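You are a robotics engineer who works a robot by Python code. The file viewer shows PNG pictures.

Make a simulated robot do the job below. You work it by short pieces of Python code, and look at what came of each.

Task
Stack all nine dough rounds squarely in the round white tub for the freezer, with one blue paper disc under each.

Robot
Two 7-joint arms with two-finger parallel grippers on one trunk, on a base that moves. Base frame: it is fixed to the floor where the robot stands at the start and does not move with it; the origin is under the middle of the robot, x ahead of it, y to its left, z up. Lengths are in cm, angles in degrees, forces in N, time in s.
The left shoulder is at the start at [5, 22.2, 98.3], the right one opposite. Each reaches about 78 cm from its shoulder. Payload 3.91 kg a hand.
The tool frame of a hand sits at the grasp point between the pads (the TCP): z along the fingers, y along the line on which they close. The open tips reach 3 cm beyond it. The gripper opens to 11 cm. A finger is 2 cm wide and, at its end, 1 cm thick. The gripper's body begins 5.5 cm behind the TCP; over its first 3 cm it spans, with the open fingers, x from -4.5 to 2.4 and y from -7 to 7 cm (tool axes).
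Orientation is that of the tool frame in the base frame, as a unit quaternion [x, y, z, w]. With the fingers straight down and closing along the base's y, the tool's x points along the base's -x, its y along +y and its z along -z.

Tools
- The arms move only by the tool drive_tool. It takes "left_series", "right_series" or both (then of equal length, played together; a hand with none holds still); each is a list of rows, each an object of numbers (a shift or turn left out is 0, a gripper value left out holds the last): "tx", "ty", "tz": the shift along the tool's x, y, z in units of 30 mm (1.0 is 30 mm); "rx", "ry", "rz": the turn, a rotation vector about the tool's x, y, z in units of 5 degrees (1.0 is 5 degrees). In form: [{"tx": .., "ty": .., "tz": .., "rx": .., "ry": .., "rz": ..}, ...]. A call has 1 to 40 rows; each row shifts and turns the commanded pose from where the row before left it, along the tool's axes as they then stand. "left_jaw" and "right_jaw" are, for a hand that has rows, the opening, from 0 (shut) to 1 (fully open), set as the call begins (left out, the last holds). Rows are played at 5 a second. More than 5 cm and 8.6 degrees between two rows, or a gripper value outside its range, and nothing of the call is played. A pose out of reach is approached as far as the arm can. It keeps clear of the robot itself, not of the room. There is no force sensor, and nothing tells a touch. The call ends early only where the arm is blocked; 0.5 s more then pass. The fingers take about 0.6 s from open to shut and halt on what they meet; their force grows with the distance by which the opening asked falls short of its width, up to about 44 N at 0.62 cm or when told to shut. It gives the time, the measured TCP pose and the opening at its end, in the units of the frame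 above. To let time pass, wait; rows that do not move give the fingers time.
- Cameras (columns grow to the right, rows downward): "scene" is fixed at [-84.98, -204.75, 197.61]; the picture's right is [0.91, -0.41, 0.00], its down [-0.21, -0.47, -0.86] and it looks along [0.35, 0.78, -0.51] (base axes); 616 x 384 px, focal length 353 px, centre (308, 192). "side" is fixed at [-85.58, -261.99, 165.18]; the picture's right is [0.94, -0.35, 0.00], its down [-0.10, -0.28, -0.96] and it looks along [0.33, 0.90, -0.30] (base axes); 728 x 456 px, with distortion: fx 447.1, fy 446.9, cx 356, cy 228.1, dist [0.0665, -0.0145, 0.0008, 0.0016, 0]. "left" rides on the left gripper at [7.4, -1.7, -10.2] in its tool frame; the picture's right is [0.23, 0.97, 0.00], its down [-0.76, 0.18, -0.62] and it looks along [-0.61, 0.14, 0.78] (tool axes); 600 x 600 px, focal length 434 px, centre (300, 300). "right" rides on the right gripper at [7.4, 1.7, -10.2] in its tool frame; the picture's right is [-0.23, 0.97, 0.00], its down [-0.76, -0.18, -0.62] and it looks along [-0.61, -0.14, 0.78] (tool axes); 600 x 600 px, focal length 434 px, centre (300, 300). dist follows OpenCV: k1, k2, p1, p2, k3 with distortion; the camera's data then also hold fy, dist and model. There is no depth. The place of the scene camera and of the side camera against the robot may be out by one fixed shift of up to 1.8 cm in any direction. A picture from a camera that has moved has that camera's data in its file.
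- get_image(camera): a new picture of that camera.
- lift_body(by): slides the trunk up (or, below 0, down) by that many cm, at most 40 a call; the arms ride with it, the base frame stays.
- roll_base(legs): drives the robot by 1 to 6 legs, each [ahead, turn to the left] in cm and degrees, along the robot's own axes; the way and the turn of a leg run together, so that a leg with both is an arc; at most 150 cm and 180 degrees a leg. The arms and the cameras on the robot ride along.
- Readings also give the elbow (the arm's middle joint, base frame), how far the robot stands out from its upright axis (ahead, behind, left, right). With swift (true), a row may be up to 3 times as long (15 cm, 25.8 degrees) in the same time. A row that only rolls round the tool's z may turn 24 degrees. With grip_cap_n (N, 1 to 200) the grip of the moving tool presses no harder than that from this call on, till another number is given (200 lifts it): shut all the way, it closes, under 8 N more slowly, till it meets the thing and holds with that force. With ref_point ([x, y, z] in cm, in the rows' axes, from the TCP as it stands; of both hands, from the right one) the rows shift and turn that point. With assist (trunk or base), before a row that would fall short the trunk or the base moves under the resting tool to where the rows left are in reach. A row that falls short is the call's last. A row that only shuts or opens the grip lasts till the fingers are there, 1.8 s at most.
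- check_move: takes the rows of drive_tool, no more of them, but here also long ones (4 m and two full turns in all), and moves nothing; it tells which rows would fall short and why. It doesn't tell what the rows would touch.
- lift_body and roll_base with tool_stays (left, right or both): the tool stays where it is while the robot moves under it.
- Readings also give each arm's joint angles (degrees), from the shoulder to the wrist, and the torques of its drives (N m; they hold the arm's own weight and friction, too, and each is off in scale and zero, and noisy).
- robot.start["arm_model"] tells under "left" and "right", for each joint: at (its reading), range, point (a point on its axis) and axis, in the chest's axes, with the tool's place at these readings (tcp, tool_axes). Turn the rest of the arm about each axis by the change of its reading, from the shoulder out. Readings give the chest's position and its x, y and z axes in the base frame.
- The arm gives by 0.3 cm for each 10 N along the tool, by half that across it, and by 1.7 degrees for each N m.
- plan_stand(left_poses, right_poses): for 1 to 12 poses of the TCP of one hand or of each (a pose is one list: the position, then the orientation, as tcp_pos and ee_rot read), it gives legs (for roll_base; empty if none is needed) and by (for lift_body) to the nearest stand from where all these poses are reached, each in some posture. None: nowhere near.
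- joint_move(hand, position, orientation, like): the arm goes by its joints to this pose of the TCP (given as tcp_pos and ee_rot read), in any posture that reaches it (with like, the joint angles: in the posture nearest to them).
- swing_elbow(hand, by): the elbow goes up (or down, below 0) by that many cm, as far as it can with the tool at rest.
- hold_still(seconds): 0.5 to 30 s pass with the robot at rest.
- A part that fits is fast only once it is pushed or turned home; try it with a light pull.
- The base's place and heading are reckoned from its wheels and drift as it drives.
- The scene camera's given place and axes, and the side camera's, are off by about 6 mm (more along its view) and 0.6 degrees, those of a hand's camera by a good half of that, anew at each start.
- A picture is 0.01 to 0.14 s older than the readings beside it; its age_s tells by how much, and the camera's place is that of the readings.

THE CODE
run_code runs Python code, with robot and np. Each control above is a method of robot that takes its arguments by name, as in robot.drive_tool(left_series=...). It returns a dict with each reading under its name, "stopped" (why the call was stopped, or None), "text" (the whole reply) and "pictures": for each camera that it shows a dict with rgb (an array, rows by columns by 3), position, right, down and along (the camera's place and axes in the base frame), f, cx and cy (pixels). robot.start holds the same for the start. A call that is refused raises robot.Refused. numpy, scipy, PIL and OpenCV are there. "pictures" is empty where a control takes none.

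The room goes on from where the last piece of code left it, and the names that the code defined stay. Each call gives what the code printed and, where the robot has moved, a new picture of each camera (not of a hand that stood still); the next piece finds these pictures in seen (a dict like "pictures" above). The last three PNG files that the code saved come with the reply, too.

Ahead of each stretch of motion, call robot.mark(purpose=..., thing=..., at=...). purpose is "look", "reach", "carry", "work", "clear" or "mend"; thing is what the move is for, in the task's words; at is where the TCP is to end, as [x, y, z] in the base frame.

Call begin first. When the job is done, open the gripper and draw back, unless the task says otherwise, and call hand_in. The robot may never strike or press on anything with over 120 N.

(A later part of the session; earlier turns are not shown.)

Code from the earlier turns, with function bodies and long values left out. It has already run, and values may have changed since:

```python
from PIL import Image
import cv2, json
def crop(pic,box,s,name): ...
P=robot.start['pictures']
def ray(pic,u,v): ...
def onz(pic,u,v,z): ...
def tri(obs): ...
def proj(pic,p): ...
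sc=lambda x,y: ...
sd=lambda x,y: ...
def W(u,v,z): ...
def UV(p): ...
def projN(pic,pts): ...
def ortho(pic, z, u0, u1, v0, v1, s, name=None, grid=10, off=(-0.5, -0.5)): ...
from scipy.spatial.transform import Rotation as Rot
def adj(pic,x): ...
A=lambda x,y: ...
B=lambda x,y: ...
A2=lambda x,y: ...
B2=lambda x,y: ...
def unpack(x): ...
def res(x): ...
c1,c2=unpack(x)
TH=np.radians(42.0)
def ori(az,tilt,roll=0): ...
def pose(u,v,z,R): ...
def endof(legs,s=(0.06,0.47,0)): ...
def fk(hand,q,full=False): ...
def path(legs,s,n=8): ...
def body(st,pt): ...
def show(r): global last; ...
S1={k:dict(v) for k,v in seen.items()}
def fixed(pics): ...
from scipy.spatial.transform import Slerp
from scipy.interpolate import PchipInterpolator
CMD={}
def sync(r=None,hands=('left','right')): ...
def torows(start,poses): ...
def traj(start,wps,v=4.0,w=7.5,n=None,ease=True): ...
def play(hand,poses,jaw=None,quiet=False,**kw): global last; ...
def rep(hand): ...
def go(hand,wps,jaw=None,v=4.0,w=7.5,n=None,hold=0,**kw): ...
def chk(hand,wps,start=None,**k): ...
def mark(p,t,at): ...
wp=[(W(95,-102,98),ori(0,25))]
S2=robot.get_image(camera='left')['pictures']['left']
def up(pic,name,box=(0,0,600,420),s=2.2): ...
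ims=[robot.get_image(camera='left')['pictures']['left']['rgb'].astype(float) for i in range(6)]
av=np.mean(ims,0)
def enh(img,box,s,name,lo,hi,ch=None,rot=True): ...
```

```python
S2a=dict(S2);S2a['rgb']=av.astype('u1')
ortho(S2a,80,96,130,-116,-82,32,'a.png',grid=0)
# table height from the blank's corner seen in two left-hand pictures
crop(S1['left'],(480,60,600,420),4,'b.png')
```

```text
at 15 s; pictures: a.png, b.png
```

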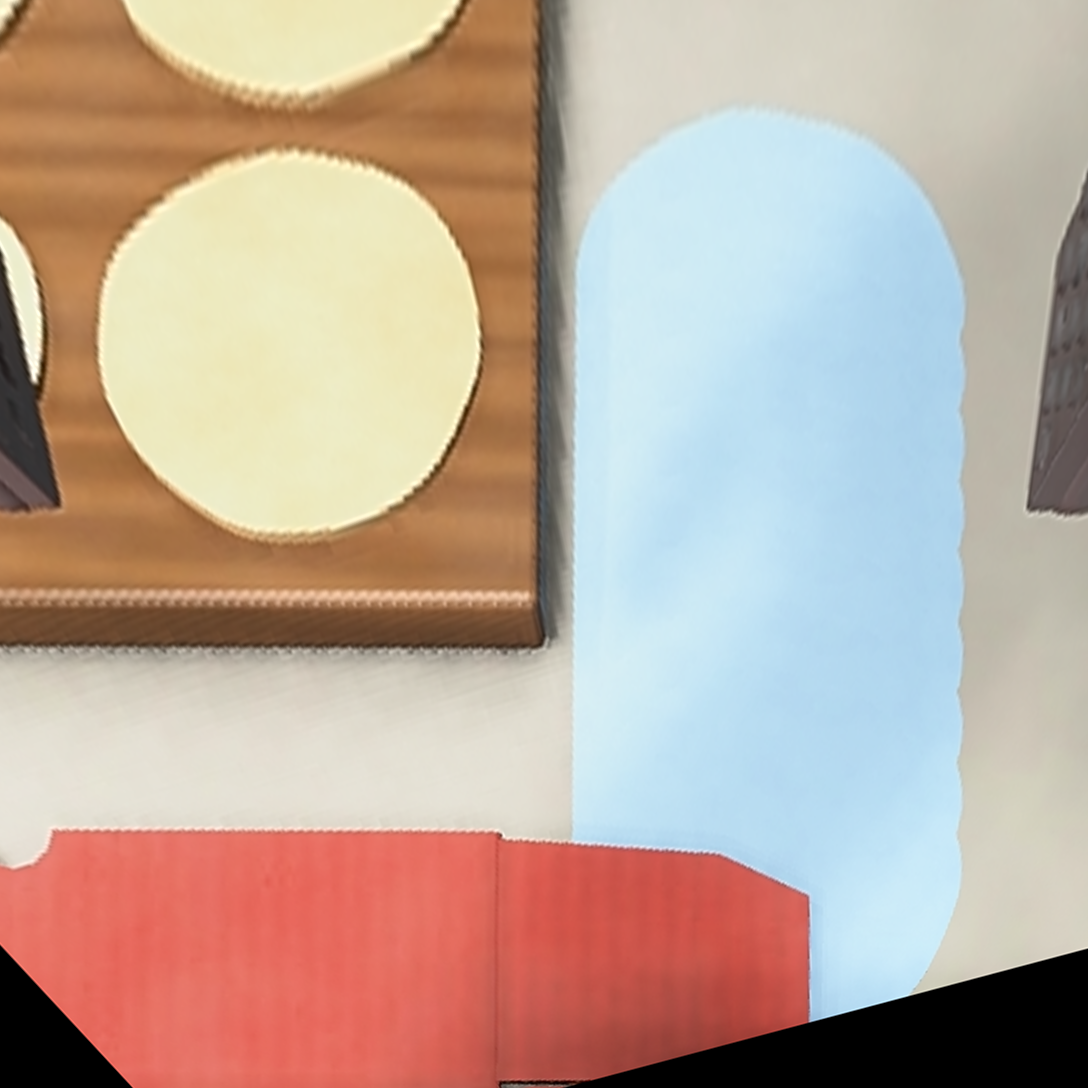

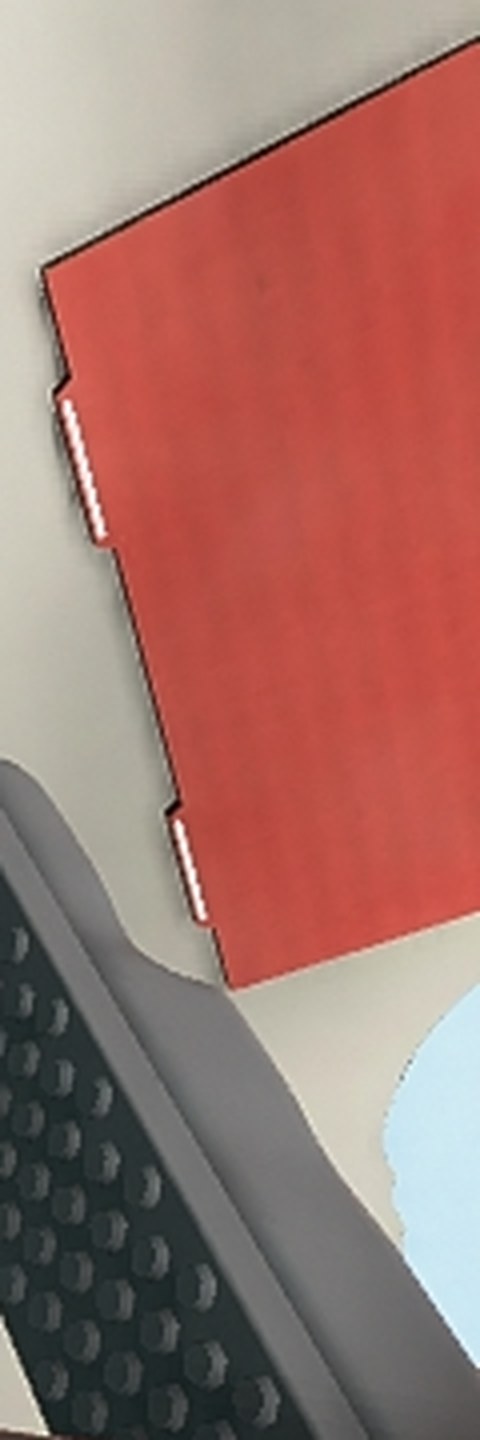

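```python
ims+= [robot.get_image(camera='left')['pictures']['left']['rgb'].astype(float) for i in range(20)]
av=np.mean(ims,0)
g=av[...,0].astype('f4');hp=cv2.GaussianBlur(g,(0,0),.7)-cv2.GaussianBlur(g,(0,0),3)
t=dict(S2);t['rgb']=np.repeat(np.clip(128+hp*70,0,255).astype('u1')[...,None],3,2)
ortho(t,80,96,130,-116,-96,32,'a.png',grid=0)
S2a['rgb']=av.astype('u1')
o=[]
for z in (79.4,80,80.6):
    a=ortho(S2a,z,94,112,-116,-106,40,grid=2);b=ortho(S1['left'],z,94,112,-116,-106,40,grid=2)
    o.append(np.vstack([a,b]))
Image.fromarray(np.hstack(o)).save('b.png')
```

```text
at 15 s; pictures: a.png, b.png
```

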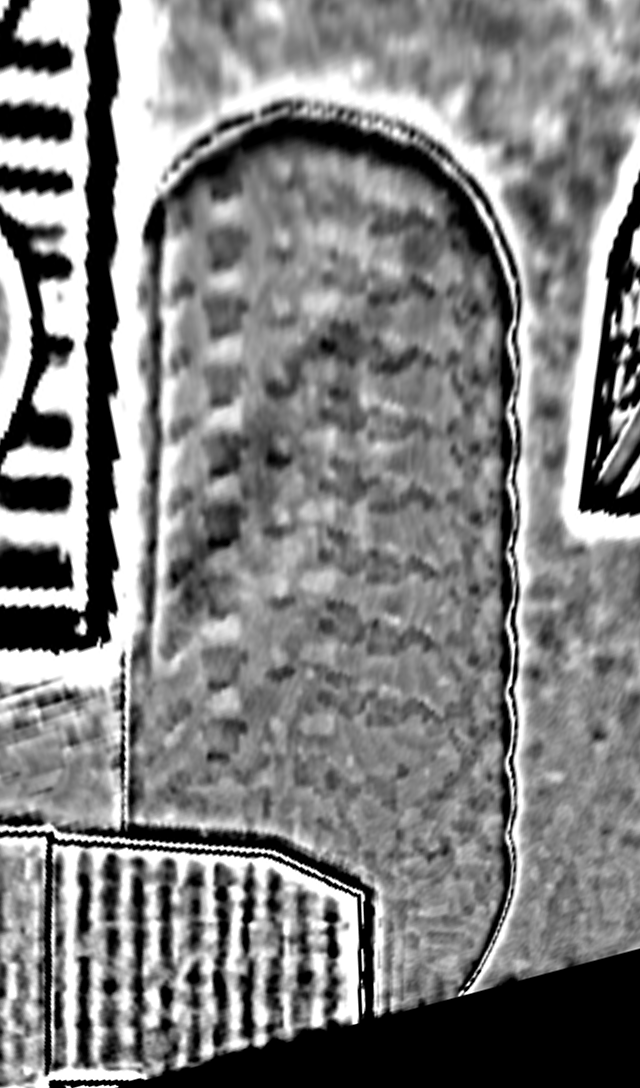

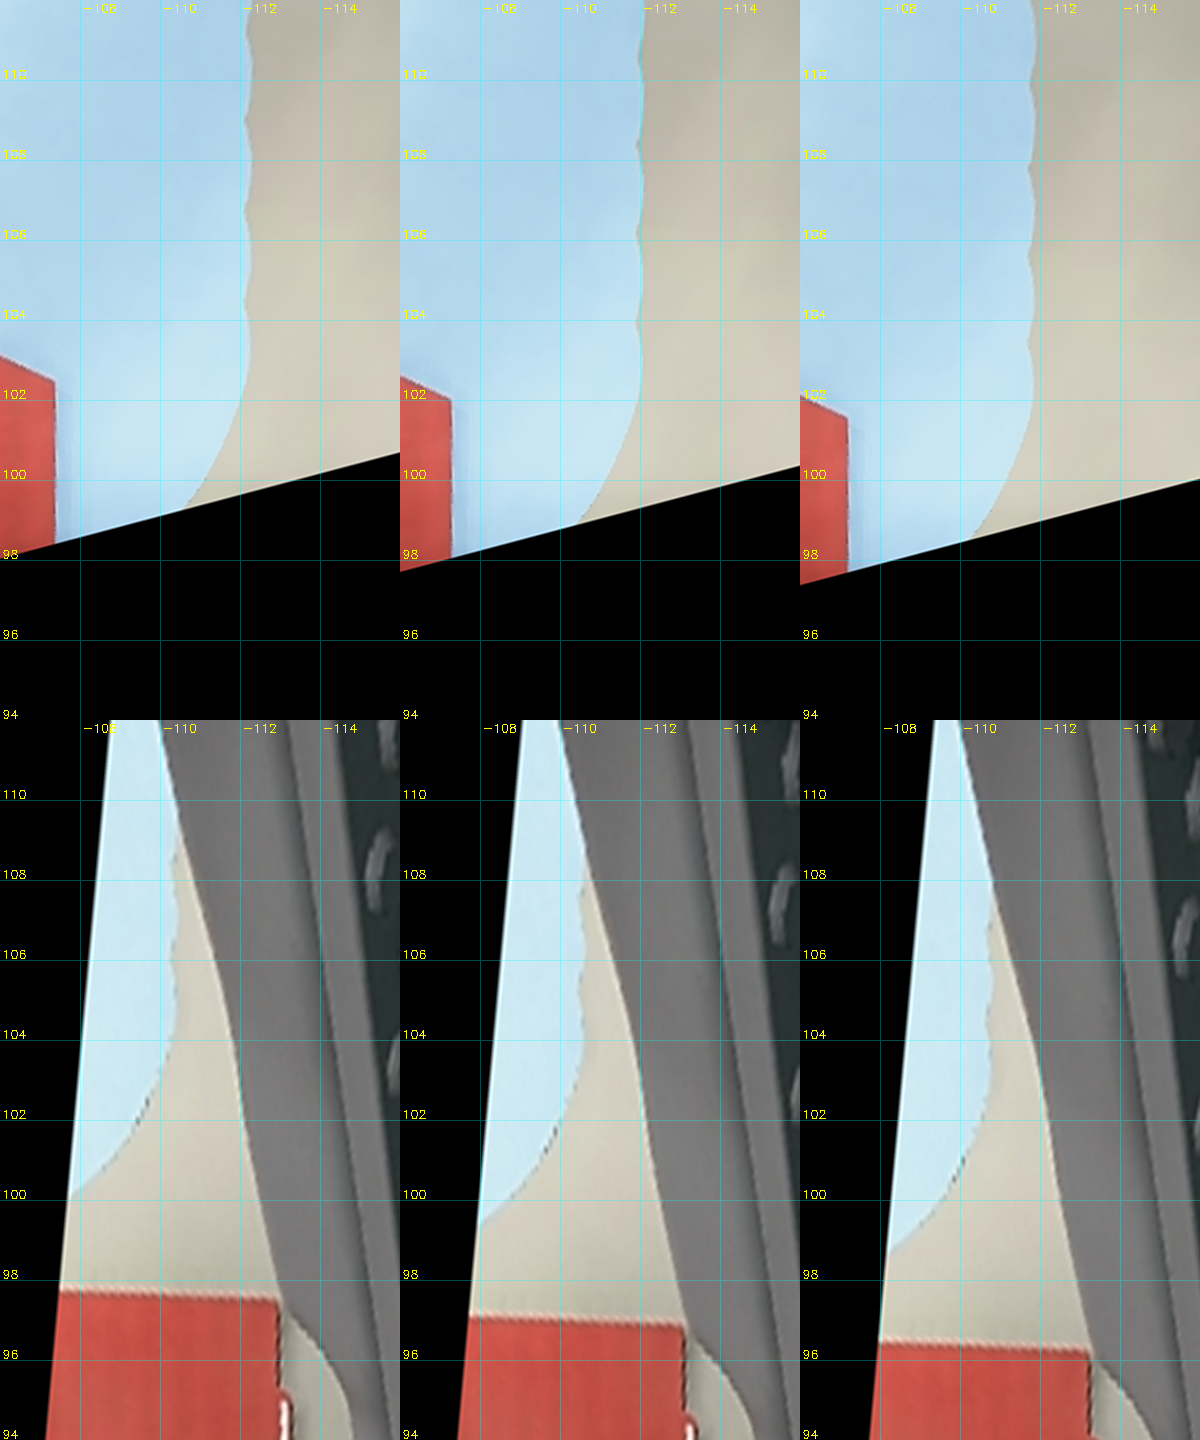

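```python
def cur():
    b=last['robot x, y, heading'];return (b[0],b[1],b[2])
legs=[[5,0],[9,38]]
for st in path(legs,cur(),4): print(st,'Rhand',body(st,(54,-27.5)),'Relb',body(st,(31,-43)),'rearR',body(st,(-29,-24)),'chest',body(st,(8,7)),'Lhand',body(st,(53,55)))
```

```text
[  20.04 -108.18  -41.6 ] Rhand [  42.17 -164.59] Relb [  14.68 -160.92] rearR [ -17.58 -106.87] chest [  30.67 -108.26] Lhand [  96.19 -102.24]
[  20.98 -109.01  -41.6 ] Rhand [  43.1  -165.42] Relb [  15.61 -161.75] rearR [ -16.64 -107.7 ] chest [  31.61 -109.09] Lhand [  97.13 -103.07]
[  21.91 -109.84  -41.6 ] Rhand [  44.04 -166.25] Relb [  16.54 -162.58] rearR [ -15.71 -108.53] chest [  32.54 -109.92] Lhand [  98.06 -103.9 ]
[  22.85 -110.67  -41.6 ] Rhand [  44.97 -167.08] Relb [  17.48 -163.41] rearR [ -14.77 -109.36] chest [  33.48 -110.75] Lhand [  99.   -104.73]
[  24.65 -112.02  -32.1 ] Rhand [  55.78 -164.01] Relb [  28.06 -164.92] rearR [ -12.68 -116.94] chest [  35.14 -110.34] Lhand [ 98.77 -93.59]
[  26.64 -113.05  -22.6 ] Rhand [  65.93 -159.19] Relb [  38.74 -164.66] rearR [  -9.35 -124.06] chest [  36.72 -109.66] Lhand [ 96.71 -82.64]
[  28.78 -113.74  -13.1 ] Rhand [  75.14 -152.76] Relb [  49.23 -162.64] rearR [  -4.9  -130.54] chest [  38.16 -108.73] Lhand [ 92.87 -72.18]
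[  31.   -114.06   -3.6 ] Rhand [  83.17 -144.9 ] Relb [  59.24 -158.93] rearR [   0.55 -136.2 ] chest [  39.43 -107.58] Lhand [ 87.35 -62.5 ]
at 15 s; pictures: none, as the robot has not moved
```

```python
legs=[[4,0],[7,45]]
e=endof(legs,cur());print(e)
mark('reach','blue paper discs',W(*body(e,(53,55)),98))
r=robot.roll_base(legs=legs);show(r);sync()
```

```text
[  28.54 -112.24    3.4 ]
t 16.4 stopped stopped in leg 1: the robot was blocked (the scanner: something stands in the base's way); the commanded pose is now the measured one base [  19.11 -107.35] -41.6 chest [  19.1  -107.18   98.49]
left [  94.68 -101.83   98.02] w 11.01 q [116.7, 60.3, -98.2, 60.8, 77.8, -90.4, 39.0] elb [ 64.92 -85.14 105.75] tq [7.81, -3.79, 5.11, 0.31, -0.16, 0.35, -0.05]
right [  44.16 -157.17   95.29] w 11.02 q [96.7, 31.8, -69.0, 72.6, 88.1, -115.1, 41.4] elb [  17.96 -154.77  102.02] tq [13.84, -0.51, 5.32, -0.14, 0.02, 0.0, -0.04]
at 16 s; pictures: scene, side
```

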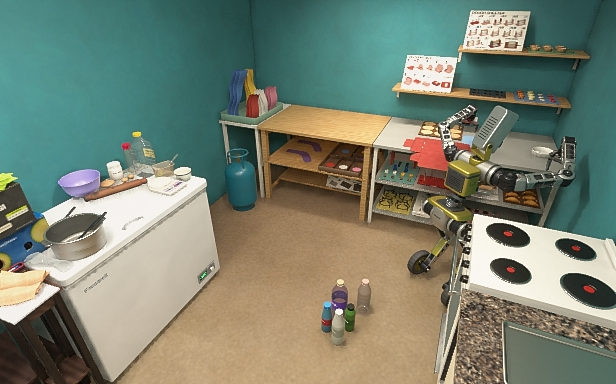

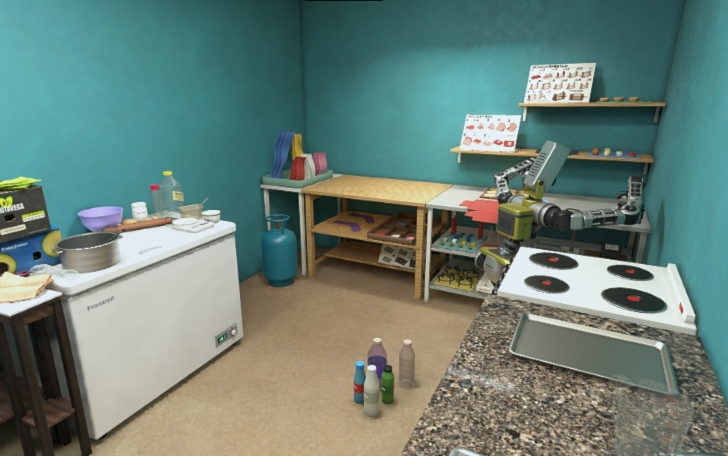

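```python
print(r['stands out'])
a=ortho(c1,0,-30,90,-180,-60,5,grid=20);b=ortho(S1['right'],0,-30,90,-180,-60,5,grid=20);c=ortho(S1['left'],0,-30,90,-180,-60,5,grid=20);d=ortho(P['right'],0,-30,90,-180,-60,5,grid=20)
Image.fromarray(np.vstack([np.hstack([a,b]),np.hstack([c,d])])).save('a.png')
for nm,(u,v,z,az,t) in {'a':(60,-165,60,-90,60),'b':(100,-166,86,0,0),'c':(120,-160,86,0,30),'d':(135,-150,86,0,60),'e':(135,-125,86,0,60),'f':(120,-125,86,0,0),'g':(135,-95,86,0,70),'h':(135,-81,86,0,70),'i':(110,-85,86,0,0)}.items():
  for hand in ('left','right'):
    q=robot.plan_stand(**{hand+'_poses':[pose(u,v,z,ori(az,t))]})
    print(nm,hand,q.get('legs'),q.get('by'),endof(q['legs'],cur()) if q.get('legs') else '')
```

```text
[58.8, 29.3, 60.6, 43.5]
a left [[0.0, 18.4], [23.72, 0.0], [0.0, -18.4]] -20.0 [  40.91 -116.69  -41.6 ]
a right [[0.0, 26.6], [16.77, 0.0], [0.0, -26.6]] -10.0 [  35.31 -111.69  -41.6 ]
b left [[0.0, 18.4], [23.72, 0.0], [0.0, -78.4]] 10.0 [  40.91 -116.69 -101.6 ]
b right [[0.0, 18.4], [23.72, 0.0], [0.0, 71.6]] 0.0 [  40.91 -116.69   48.4 ]
c left None None 
c right None None 
d left None None 
d right None None 
e left None None 
e right None None 
f left None None 
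f right None None 
g left None None 
g right None None 
h left None None 
h right None None 
i left [[0.0, 18.4], [23.72, 0.0], [0.0, -18.4]] 0.0 [  40.91 -116.69  -41.6 ]
i right [[0.0, -69.4], [-64.08, 0.0], [0.0, 159.4]] 0.0 [ 42.07 -47.52  48.4 ]
at 16 s; pictures: scene, side, a.png
```

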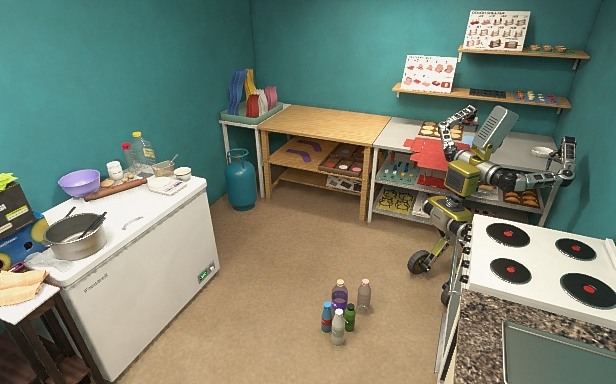

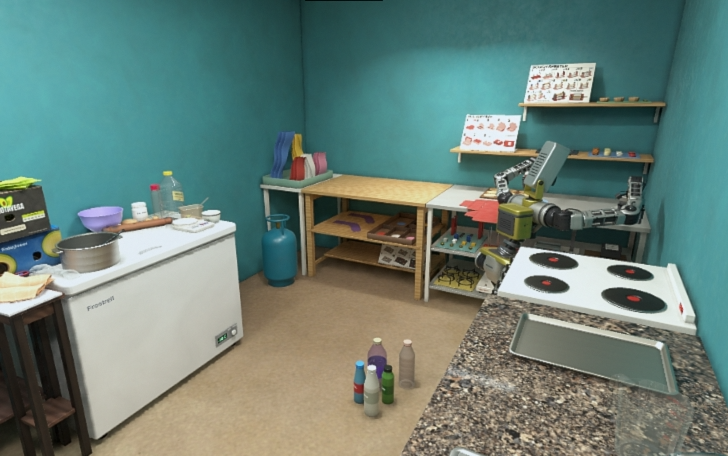

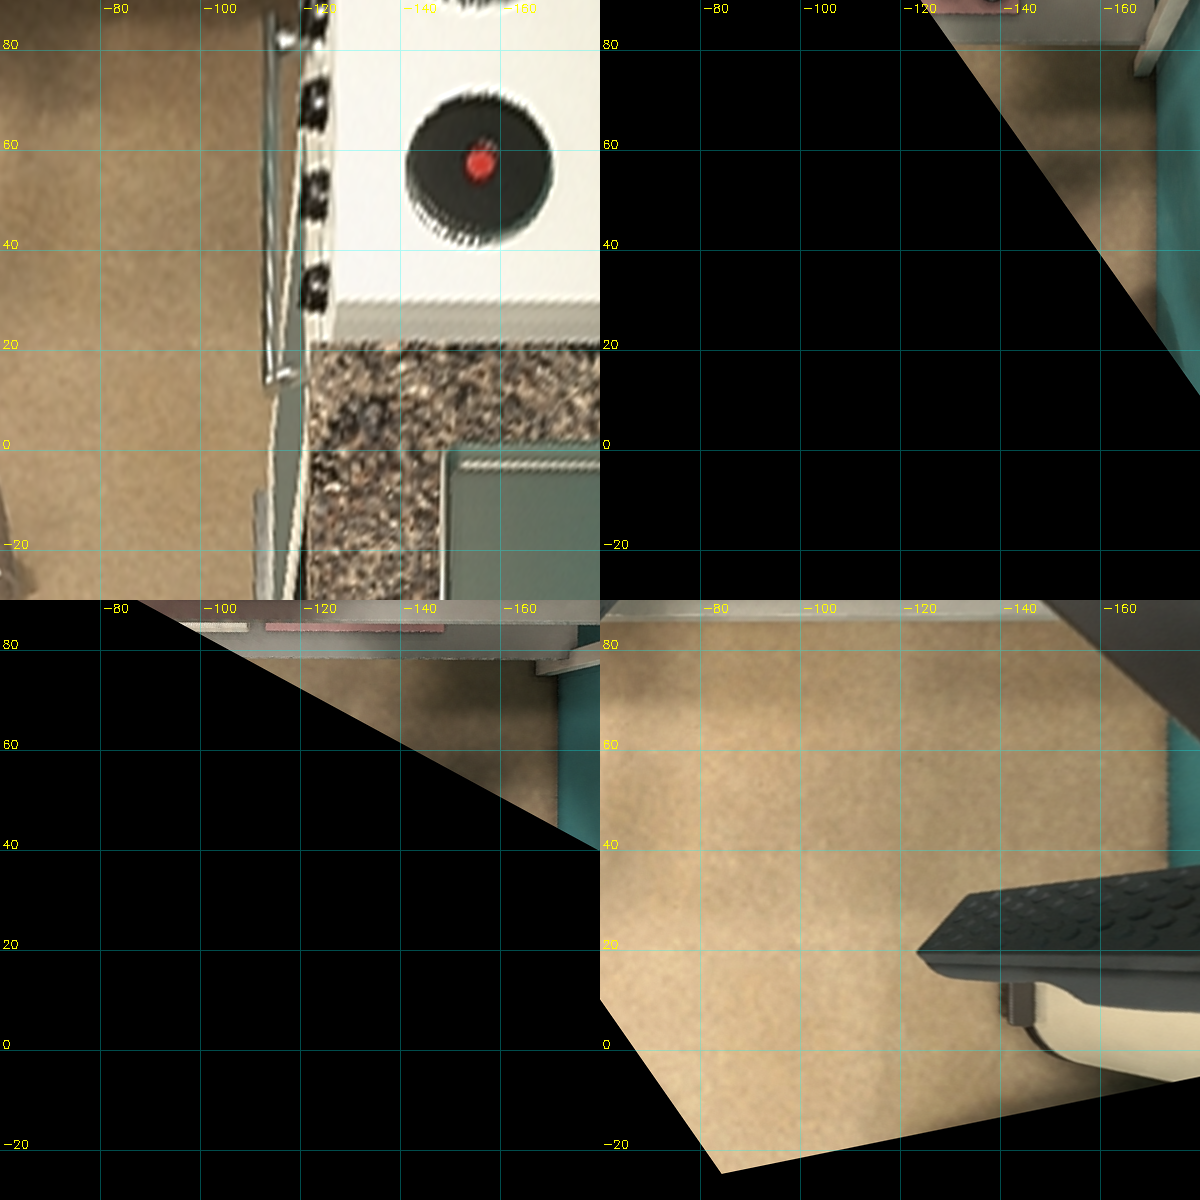

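```python
crop(P['right'],(0,200,240,460),5,'a.png')
for (u,v,z) in [(65,267,3),(95,279,3),(62,277,3),(40,275,0),(15,295,0),(0,318,0),(0,357,30),(25,360,30),(0,357,40)]:
    print(u,v,z,UV(onz(P['right'],u,v,z)))
```

```text
65 267 3 [   5.37 -139.66    3.  ]
95 279 3 [  13.79 -138.94    3.  ]
62 277 3 [   5.69 -143.72    3.  ]
40 275 0 [  -0.34 -149.65    0.  ]
15 295 0 [  -4.68 -161.91    0.  ]
0 318 0 [  -6.44 -174.61    0.  ]
0 357 30 [   4.01 -151.19   30.  ]
25 360 30 [   9.39 -148.75   30.  ]
0 357 40 [   6.19 -136.98   40.  ]
at 16 s; pictures: a.png
```

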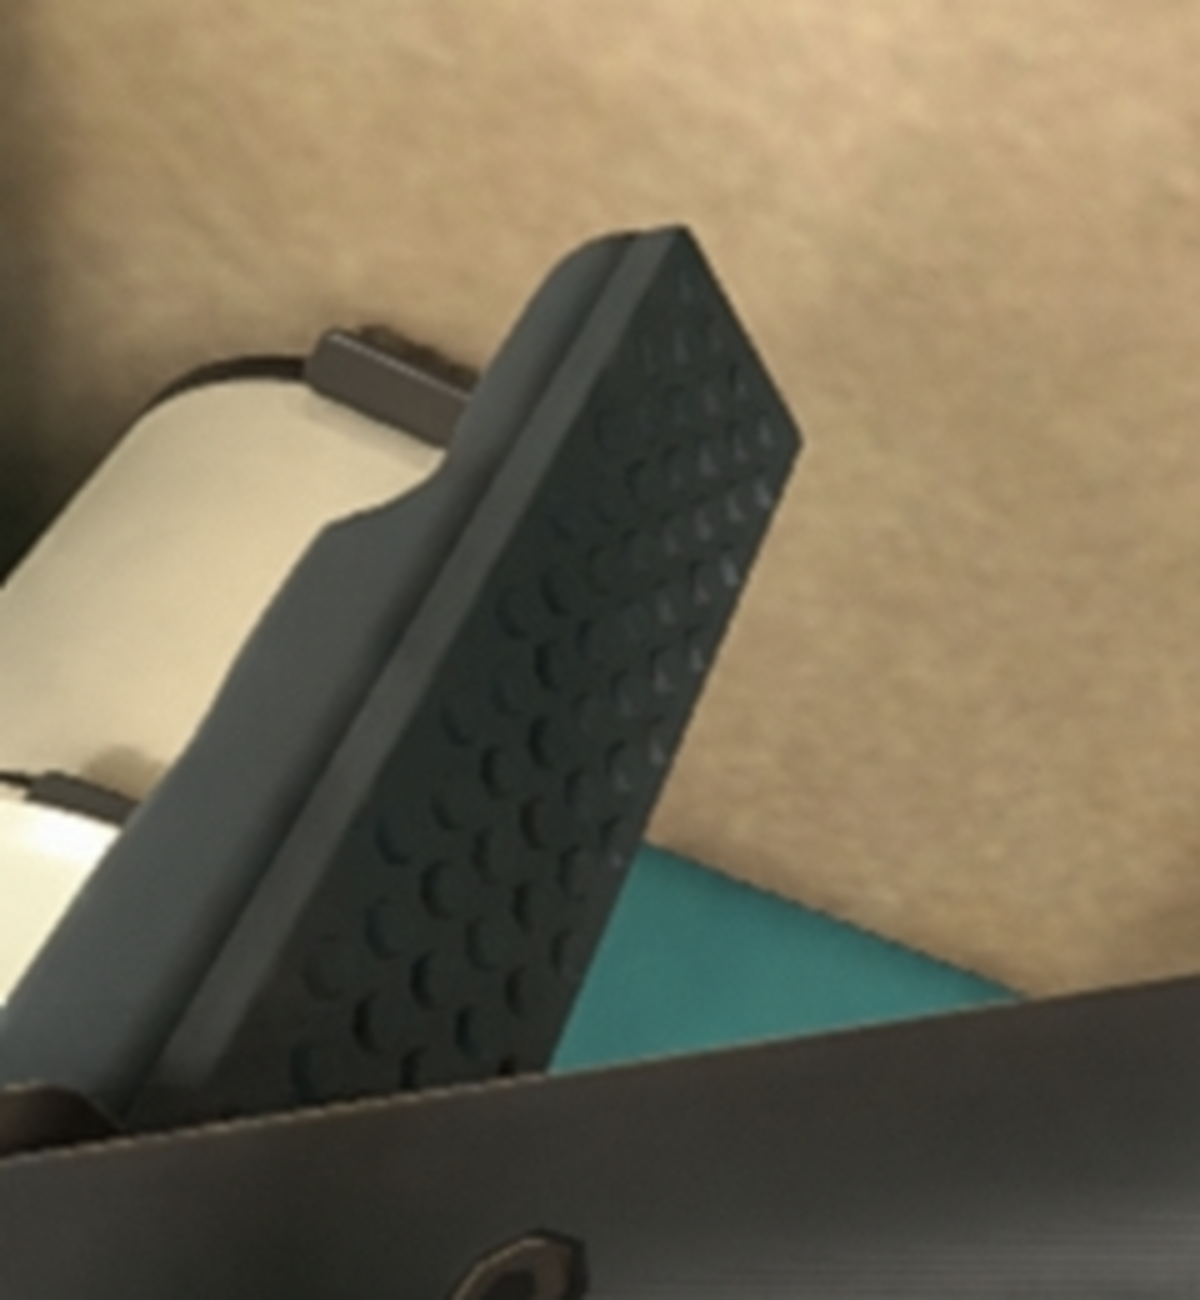

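```python
legs=[[0,38],[14,0]]
e=endof(legs,cur());print(e,[body(e,p) for p in [(53,55),(56,-27),(31,-43),(8,7)]])
mark('reach','blue paper discs',W(*body(e,(53,55)),98))
r=robot.roll_base(legs=legs);show(r);sync()
```

```text
[  33.08 -108.23   -3.6 ] [array([ 89.43, -56.66]), array([  87.27, -138.69]), array([  61.32, -153.09]), array([  41.5 , -101.74])]
t 19.7 stopped None base [  32.95 -108.34] -3.4 chest [  32.93 -108.08   98.5 ]
left [ 89.24 -57.19  98.17] w 11.01 q [116.6, 60.3, -98.1, 60.7, 77.7, -90.4, 38.9] elb [ 55.9  -62.51 105.57] tq [8.15, -3.4, 5.41, 0.15, -0.18, 0.41, -0.05]
right [  83.31 -131.96   95.38] w 11.02 q [96.6, 31.9, -68.9, 72.7, 88.1, -115.1, 41.4] elb [  61.35 -146.17  101.91] tq [13.72, -0.28, 5.33, 0.28, 0.02, 0.1, -0.02]
at 20 s; pictures: scene, right, left, side
```

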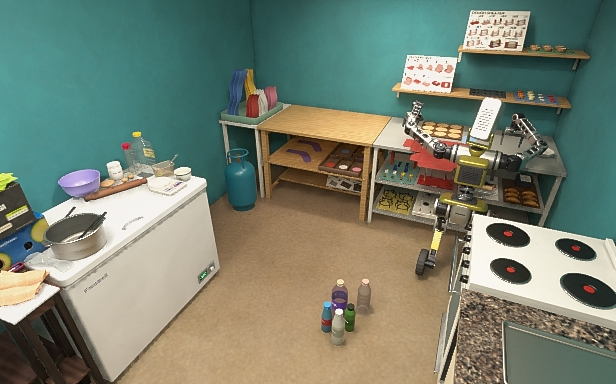

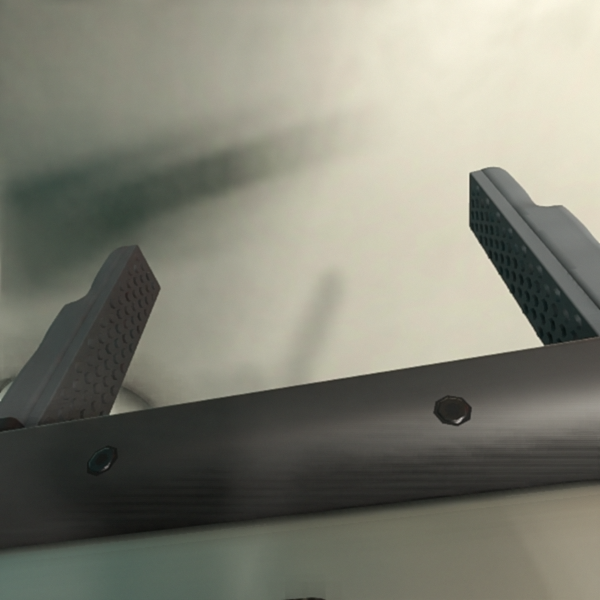

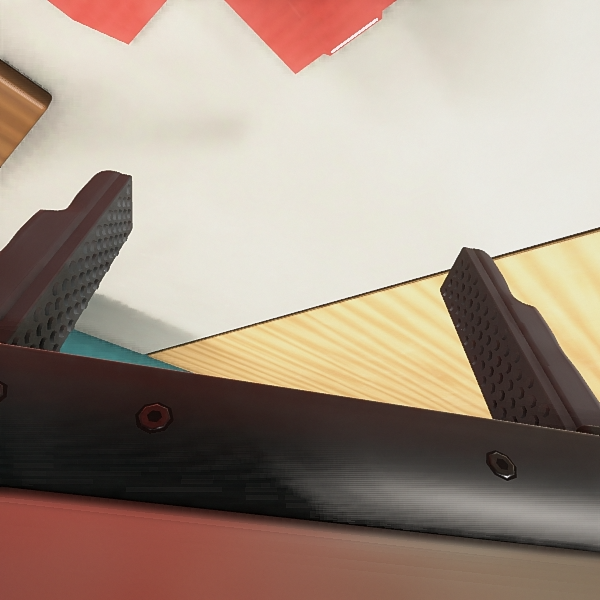

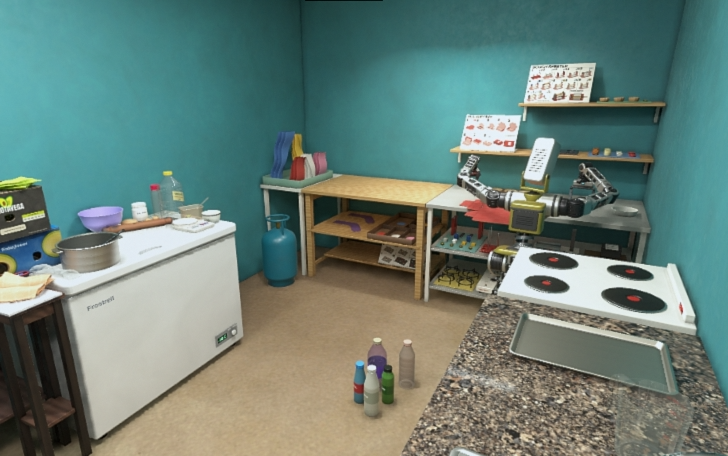

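```python
S3={k:dict(v) for k,v in seen.items()}
def st():
    b=last['robot x, y, heading'];return np.r_[UV([b[0],b[1],0])[:2],b[2]-np.degrees(TH)]
def bw(x,y,z): return W(*body(st(),(x,y)),z)
def play2(pl,pr,lj=None,rj=None,**kw):
    global last
    assert len(pl)==len(pr)
    for i in range(0,len(pl),40):
        a=dict(left_series=torows(CMD['left'],pl[i:i+40]),right_series=torows(CMD['right'],pr[i:i+40]))
        if lj is not None:a['left_jaw']=float(lj)
        if rj is not None:a['right_jaw']=float(rj)
        last=robot.drive_tool(**a,**kw)
        CMD['left']=pl[i:i+40][-1];CMD['right']=pr[i:i+40][-1]
        if last['stopped']: print('STOPPED',last['stopped']);sync();break
    rep('left');rep('right')
def both(wl,wr,v=4,w=8.2):
    n=max(len(traj(CMD['left'],wl,v,w)),len(traj(CMD['right'],wr,v,w)))
    return traj(CMD['left'],wl,v,w,n),traj(CMD['right'],wr,v,w,n)
h0=st()[2]
wl=[(bw(45,49,100),ori(h0+42,22,90)),(bw(38,44,101),ori(h0+42,20,180))]
wr=[(bw(44,-6,100),ori(h0+40,20,0))]
pl,pr=both(wl,wr);print(len(pl),len(pr))
print(robot.check_move(left_series=torows(CMD['left'],pl),right_series=torows(CMD['right'],pr))['text'])
print(UV(onz(S3['left'],52,100,82)),UV(onz(S3['left'],147,355,82)),UV(onz(S3['left'],598,228,82)),UV(onz(S3['left'],296,73,82.2)),UV(onz(S3['left'],129,44,82.2)))
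crop(S3['scene'],(400,90,580,290),6,'a.png')
```

```text
23 23
every row is in reach
[107.26 -62.58  82.  ] [146.88 -30.84  82.  ] [ 83.1  -31.24  82.  ] [ 93.39 -54.89  82.2 ] [ 99.6  -61.54  82.2 ]
at 20 s; pictures: scene, side, a.png
```

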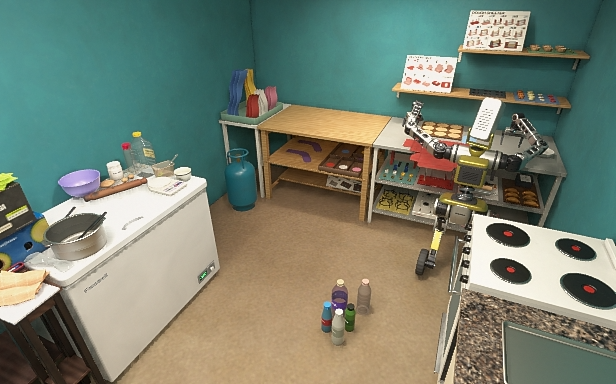

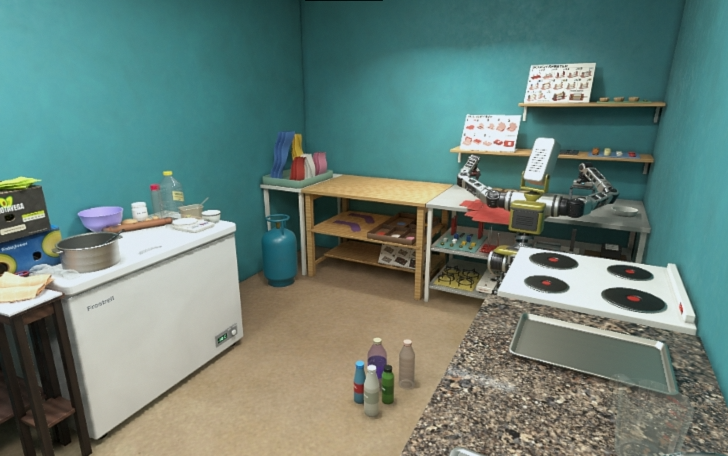

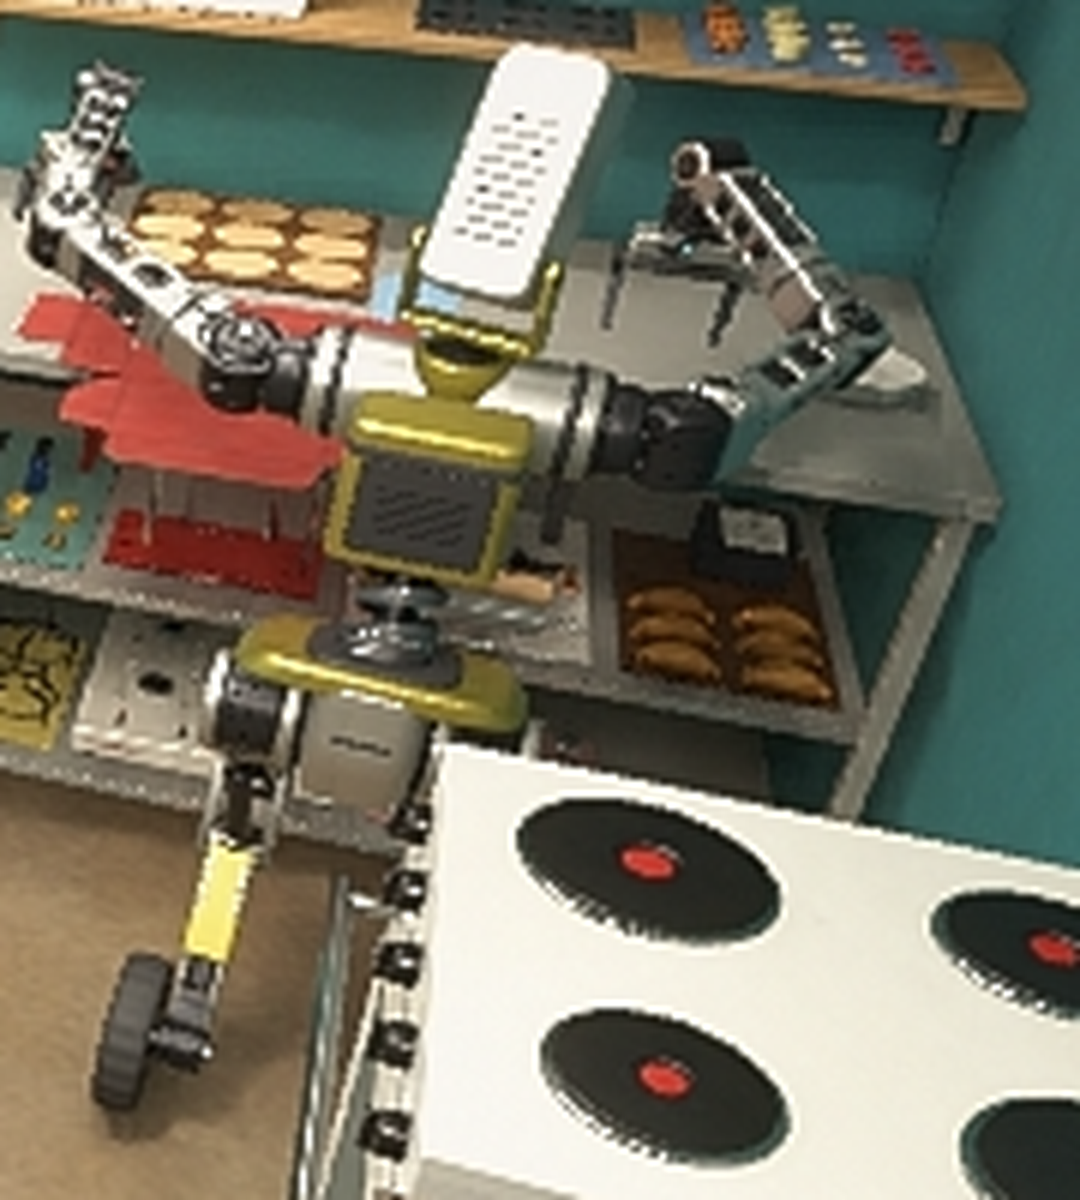

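```python
mark('reach','blue paper discs',wl[-1][0])
play2(pl,pr)
print(last['stands out'])
S4={k:robot.get_image(camera=k)['pictures'][k] for k in('left','right')}
ortho(S4['left'],82,70,125,-100,-40,14,'a.png',grid=5)
ortho(S4['right'],82,70,150,-130,-50,12,'b.png',grid=5)
```

```text
t 24.6 left [ 73.46 -66.75 100.99] err [-0.03 -0.08 -0.01] 0.1 w 11.01 q [132.5, 77.6, -97.1, 104.9, 88.3, -113.5, -115.4] elb [ 47.57 -57.93 103.57] chest z 98.24
t 24.6 right [  76.83 -116.98   99.97] err [ 0.31 -0.04 -0.03] 0.1 w 11.02 q [107.8, 30.0, -74.7, 98.4, 99.1, -93.8, 31.5] elb [  61.02 -145.53  107.1 ] chest z 98.24
[50.0, 29.3, 56.9, 42.0]
at 25 s; pictures: scene, right, left, side, a.png, b.png
```

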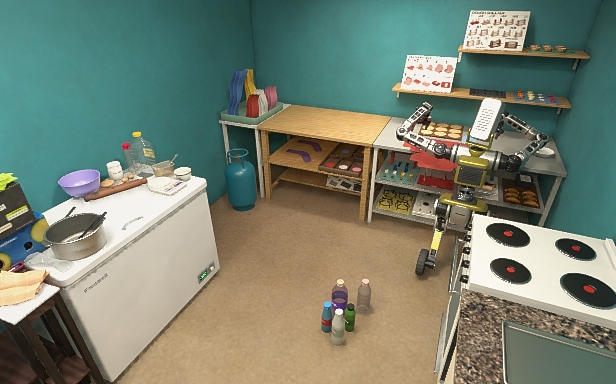

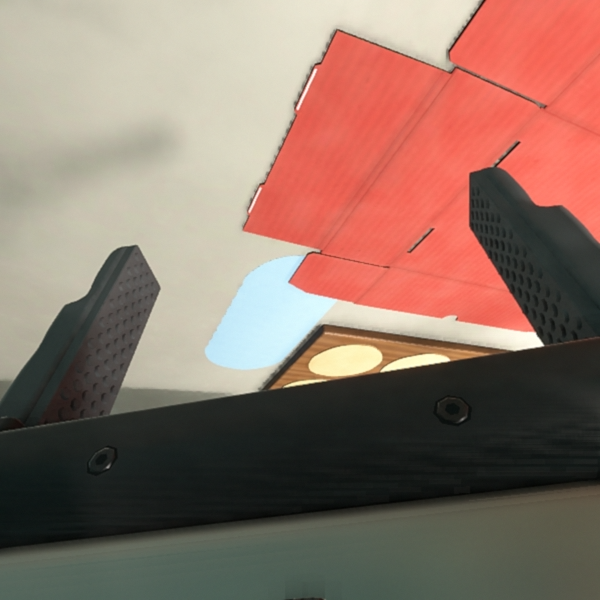

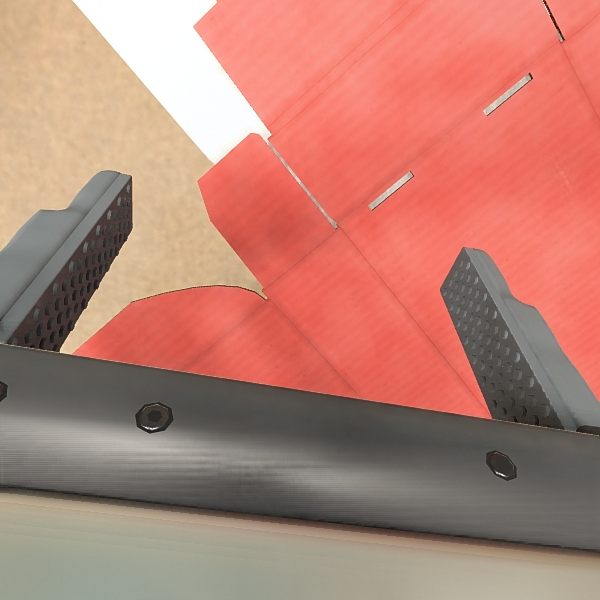

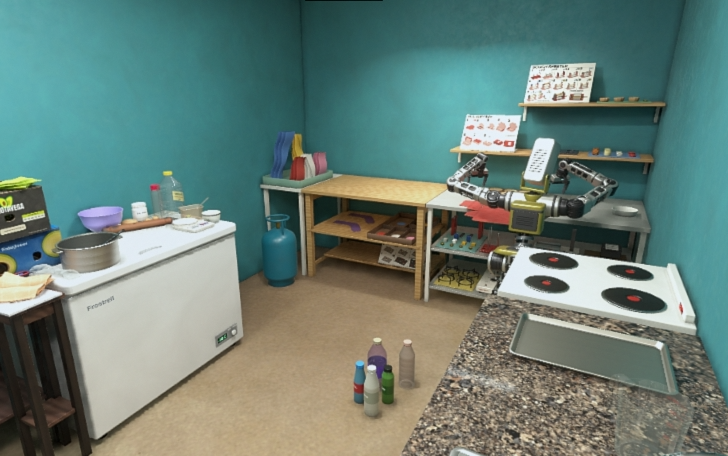

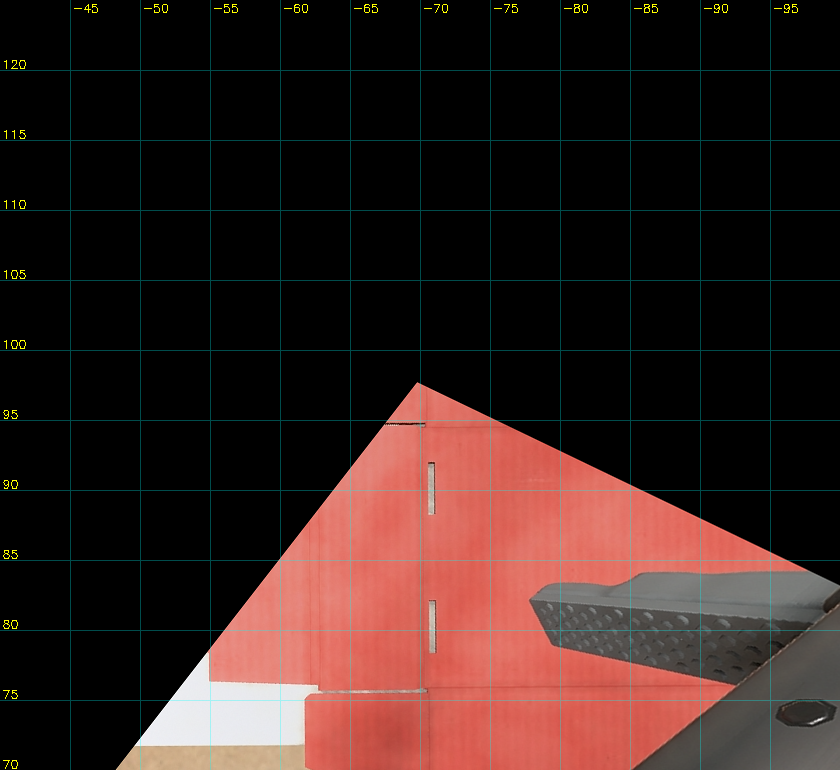

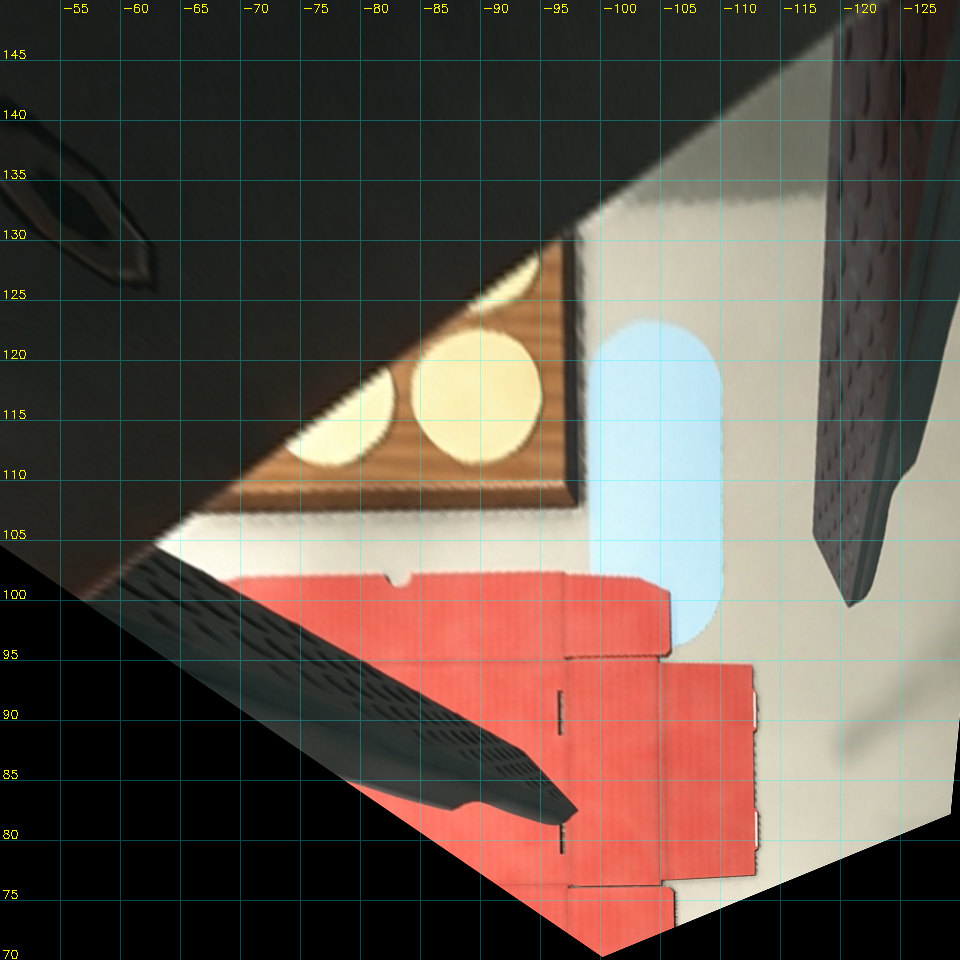

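```python
print([UV(onz(S4['left'],u,v,82.1)) for u,v in[(132,302),(76,353),(220,285),(267,298),(197,182)]])
legs=[[5,0],[9.5,-39]]
e=endof(legs,cur());print(e,[body(e,p) for p in [(5,22.2),(30,-42),(20,19),(-9,0)]])
mark('reach','blue paper discs',W(*body(e,(38,44)),103))
r=robot.lift_body(by=2);show(r)
r=robot.roll_base(legs=legs);show(r);sync()
```

```text
[array([ 60.62, -65.05,  82.1 ]), array([ 54.52, -65.22,  82.1 ]), array([ 66.39, -68.24,  82.1 ]), array([ 68.36, -71.27,  82.1 ]), array([ 70.17, -61.83,  82.1 ])]
[  46.59 -112.26  -42.4 ] [array([ 65.25, -99.24]), array([  40.42, -163.51]), array([  74.17, -111.72]), array([  39.95, -106.19])]
t 25.6 stopped None base [  33.02 -108.34] -3.4 chest [  32.93 -108.15  100.15]
left [ 73.62 -66.74 102.97] w 11.01 q [132.2, 77.6, -96.8, 104.9, 88.2, -113.6, -115.2] elb [ 47.51 -57.74 105.49] tq [5.03, -4.83, 5.83, -0.64, -0.23, 0.09, 0.04]
right [  76.72 -117.05  101.83] w 11.02 q [107.9, 30.1, -75.0, 98.6, 99.3, -93.6, 31.6] elb [  60.79 -145.48  109.  ] tq [12.15, -1.14, 5.79, -2.18, -0.07, 0.22, -0.04]
t 37.8 stopped None base [  46.06 -111.65] -43.9 chest [  45.95 -111.97  100.28]
left [ 103.8  -106.51  103.01] w 11.01 q [132.1, 77.6, -96.8, 105.0, 88.2, -113.6, -115.1] elb [ 89.68 -82.93 105.31] tq [4.64, -4.14, 5.4, -0.47, -0.21, 0.18, -0.03]
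right [  73.73 -147.06  102.09] w 11.02 q [107.9, 30.1, -75.0, 98.5, 99.3, -93.6, 31.6] elb [  43.29 -158.23  109.02] tq [11.76, -1.07, 5.79, -1.97, -0.14, 0.29, 0.0]
at 38 s; pictures: scene, right, left, side
```

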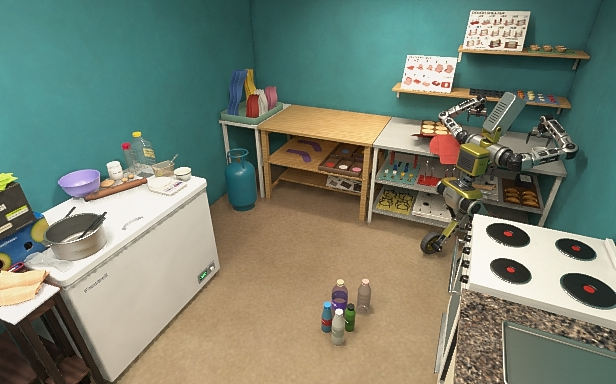

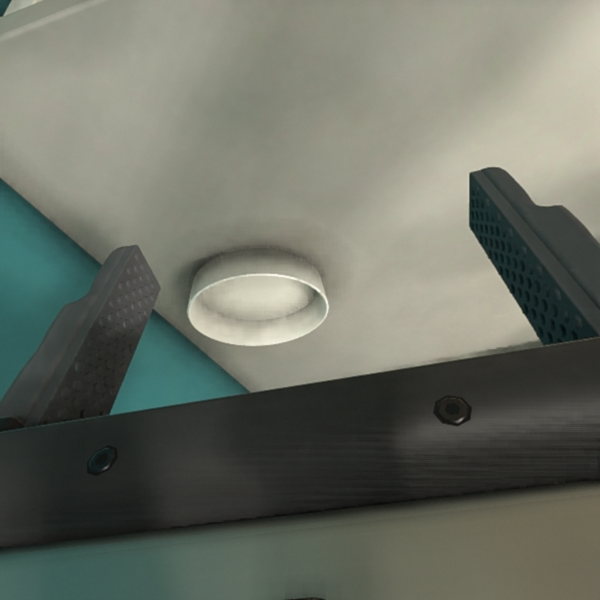

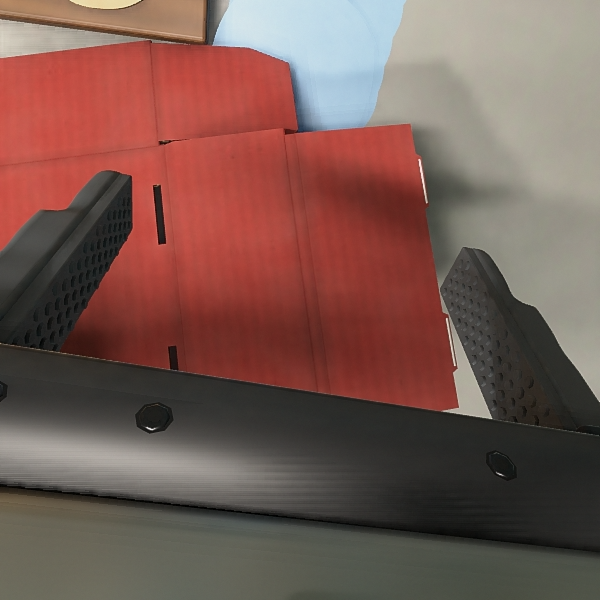

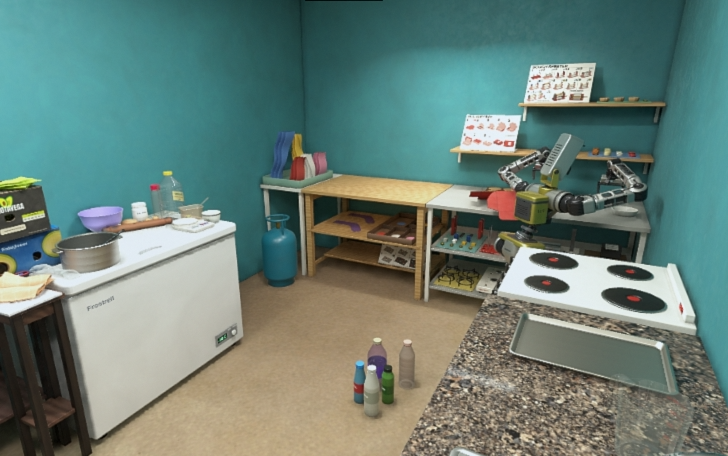

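```python
S5={k:dict(v) for k,v in seen.items()}
crop(S5['scene'],(400,100,520,220),9,'a.png')
crop(S5['side'],(450,160,580,270),9,'b.png')
ortho(S5['left'],82,70,125,-125,-75,18,'c.png',grid=5)
print(last['text'])
```

```text
time_s: 37.8
left_tcp_pos: [148.41, -9.7, 103.01]
left_ee_rot: [0.924, 0.341, 0.161, -0.06]
left_width: 11.01
left_joint angles: [132.1, 77.6, -96.8, 105.0, 88.2, -113.6, -115.1]
left_joint torques: [4.64, -4.14, 5.4, -0.47, -0.21, 0.18, -0.03]
left_elbow: [122.14, -1.62, 105.31]
right_tcp_pos: [153.19, -59.95, 102.09]
right_ee_rot: [-0.324, 0.93, 0.058, 0.163]
right_width: 11.02
right_joint angles: [107.9, 30.1, -75.0, 98.5, 99.3, -93.6, 31.6]
right_joint torques: [11.76, -1.07, 5.79, -1.97, -0.14, 0.29, 0.0]
right_elbow: [138.05, -88.62, 109.02]
trunk travel left (down, up): [-24.5, 23.8]
robot x, y, heading: [108.94, -52.15, -1.9]
stands out: [49.9, 29.3, 56.9, 42.1]
chest position: [109.07, -52.47, 100.28]
chest axes: [[0.9994, -0.0339, 0.0], [0.0339, 0.9994, 0.0003], [0.0, -0.0003, 1.0]]
at 38 s; pictures: a.png, b.png, c.png
```

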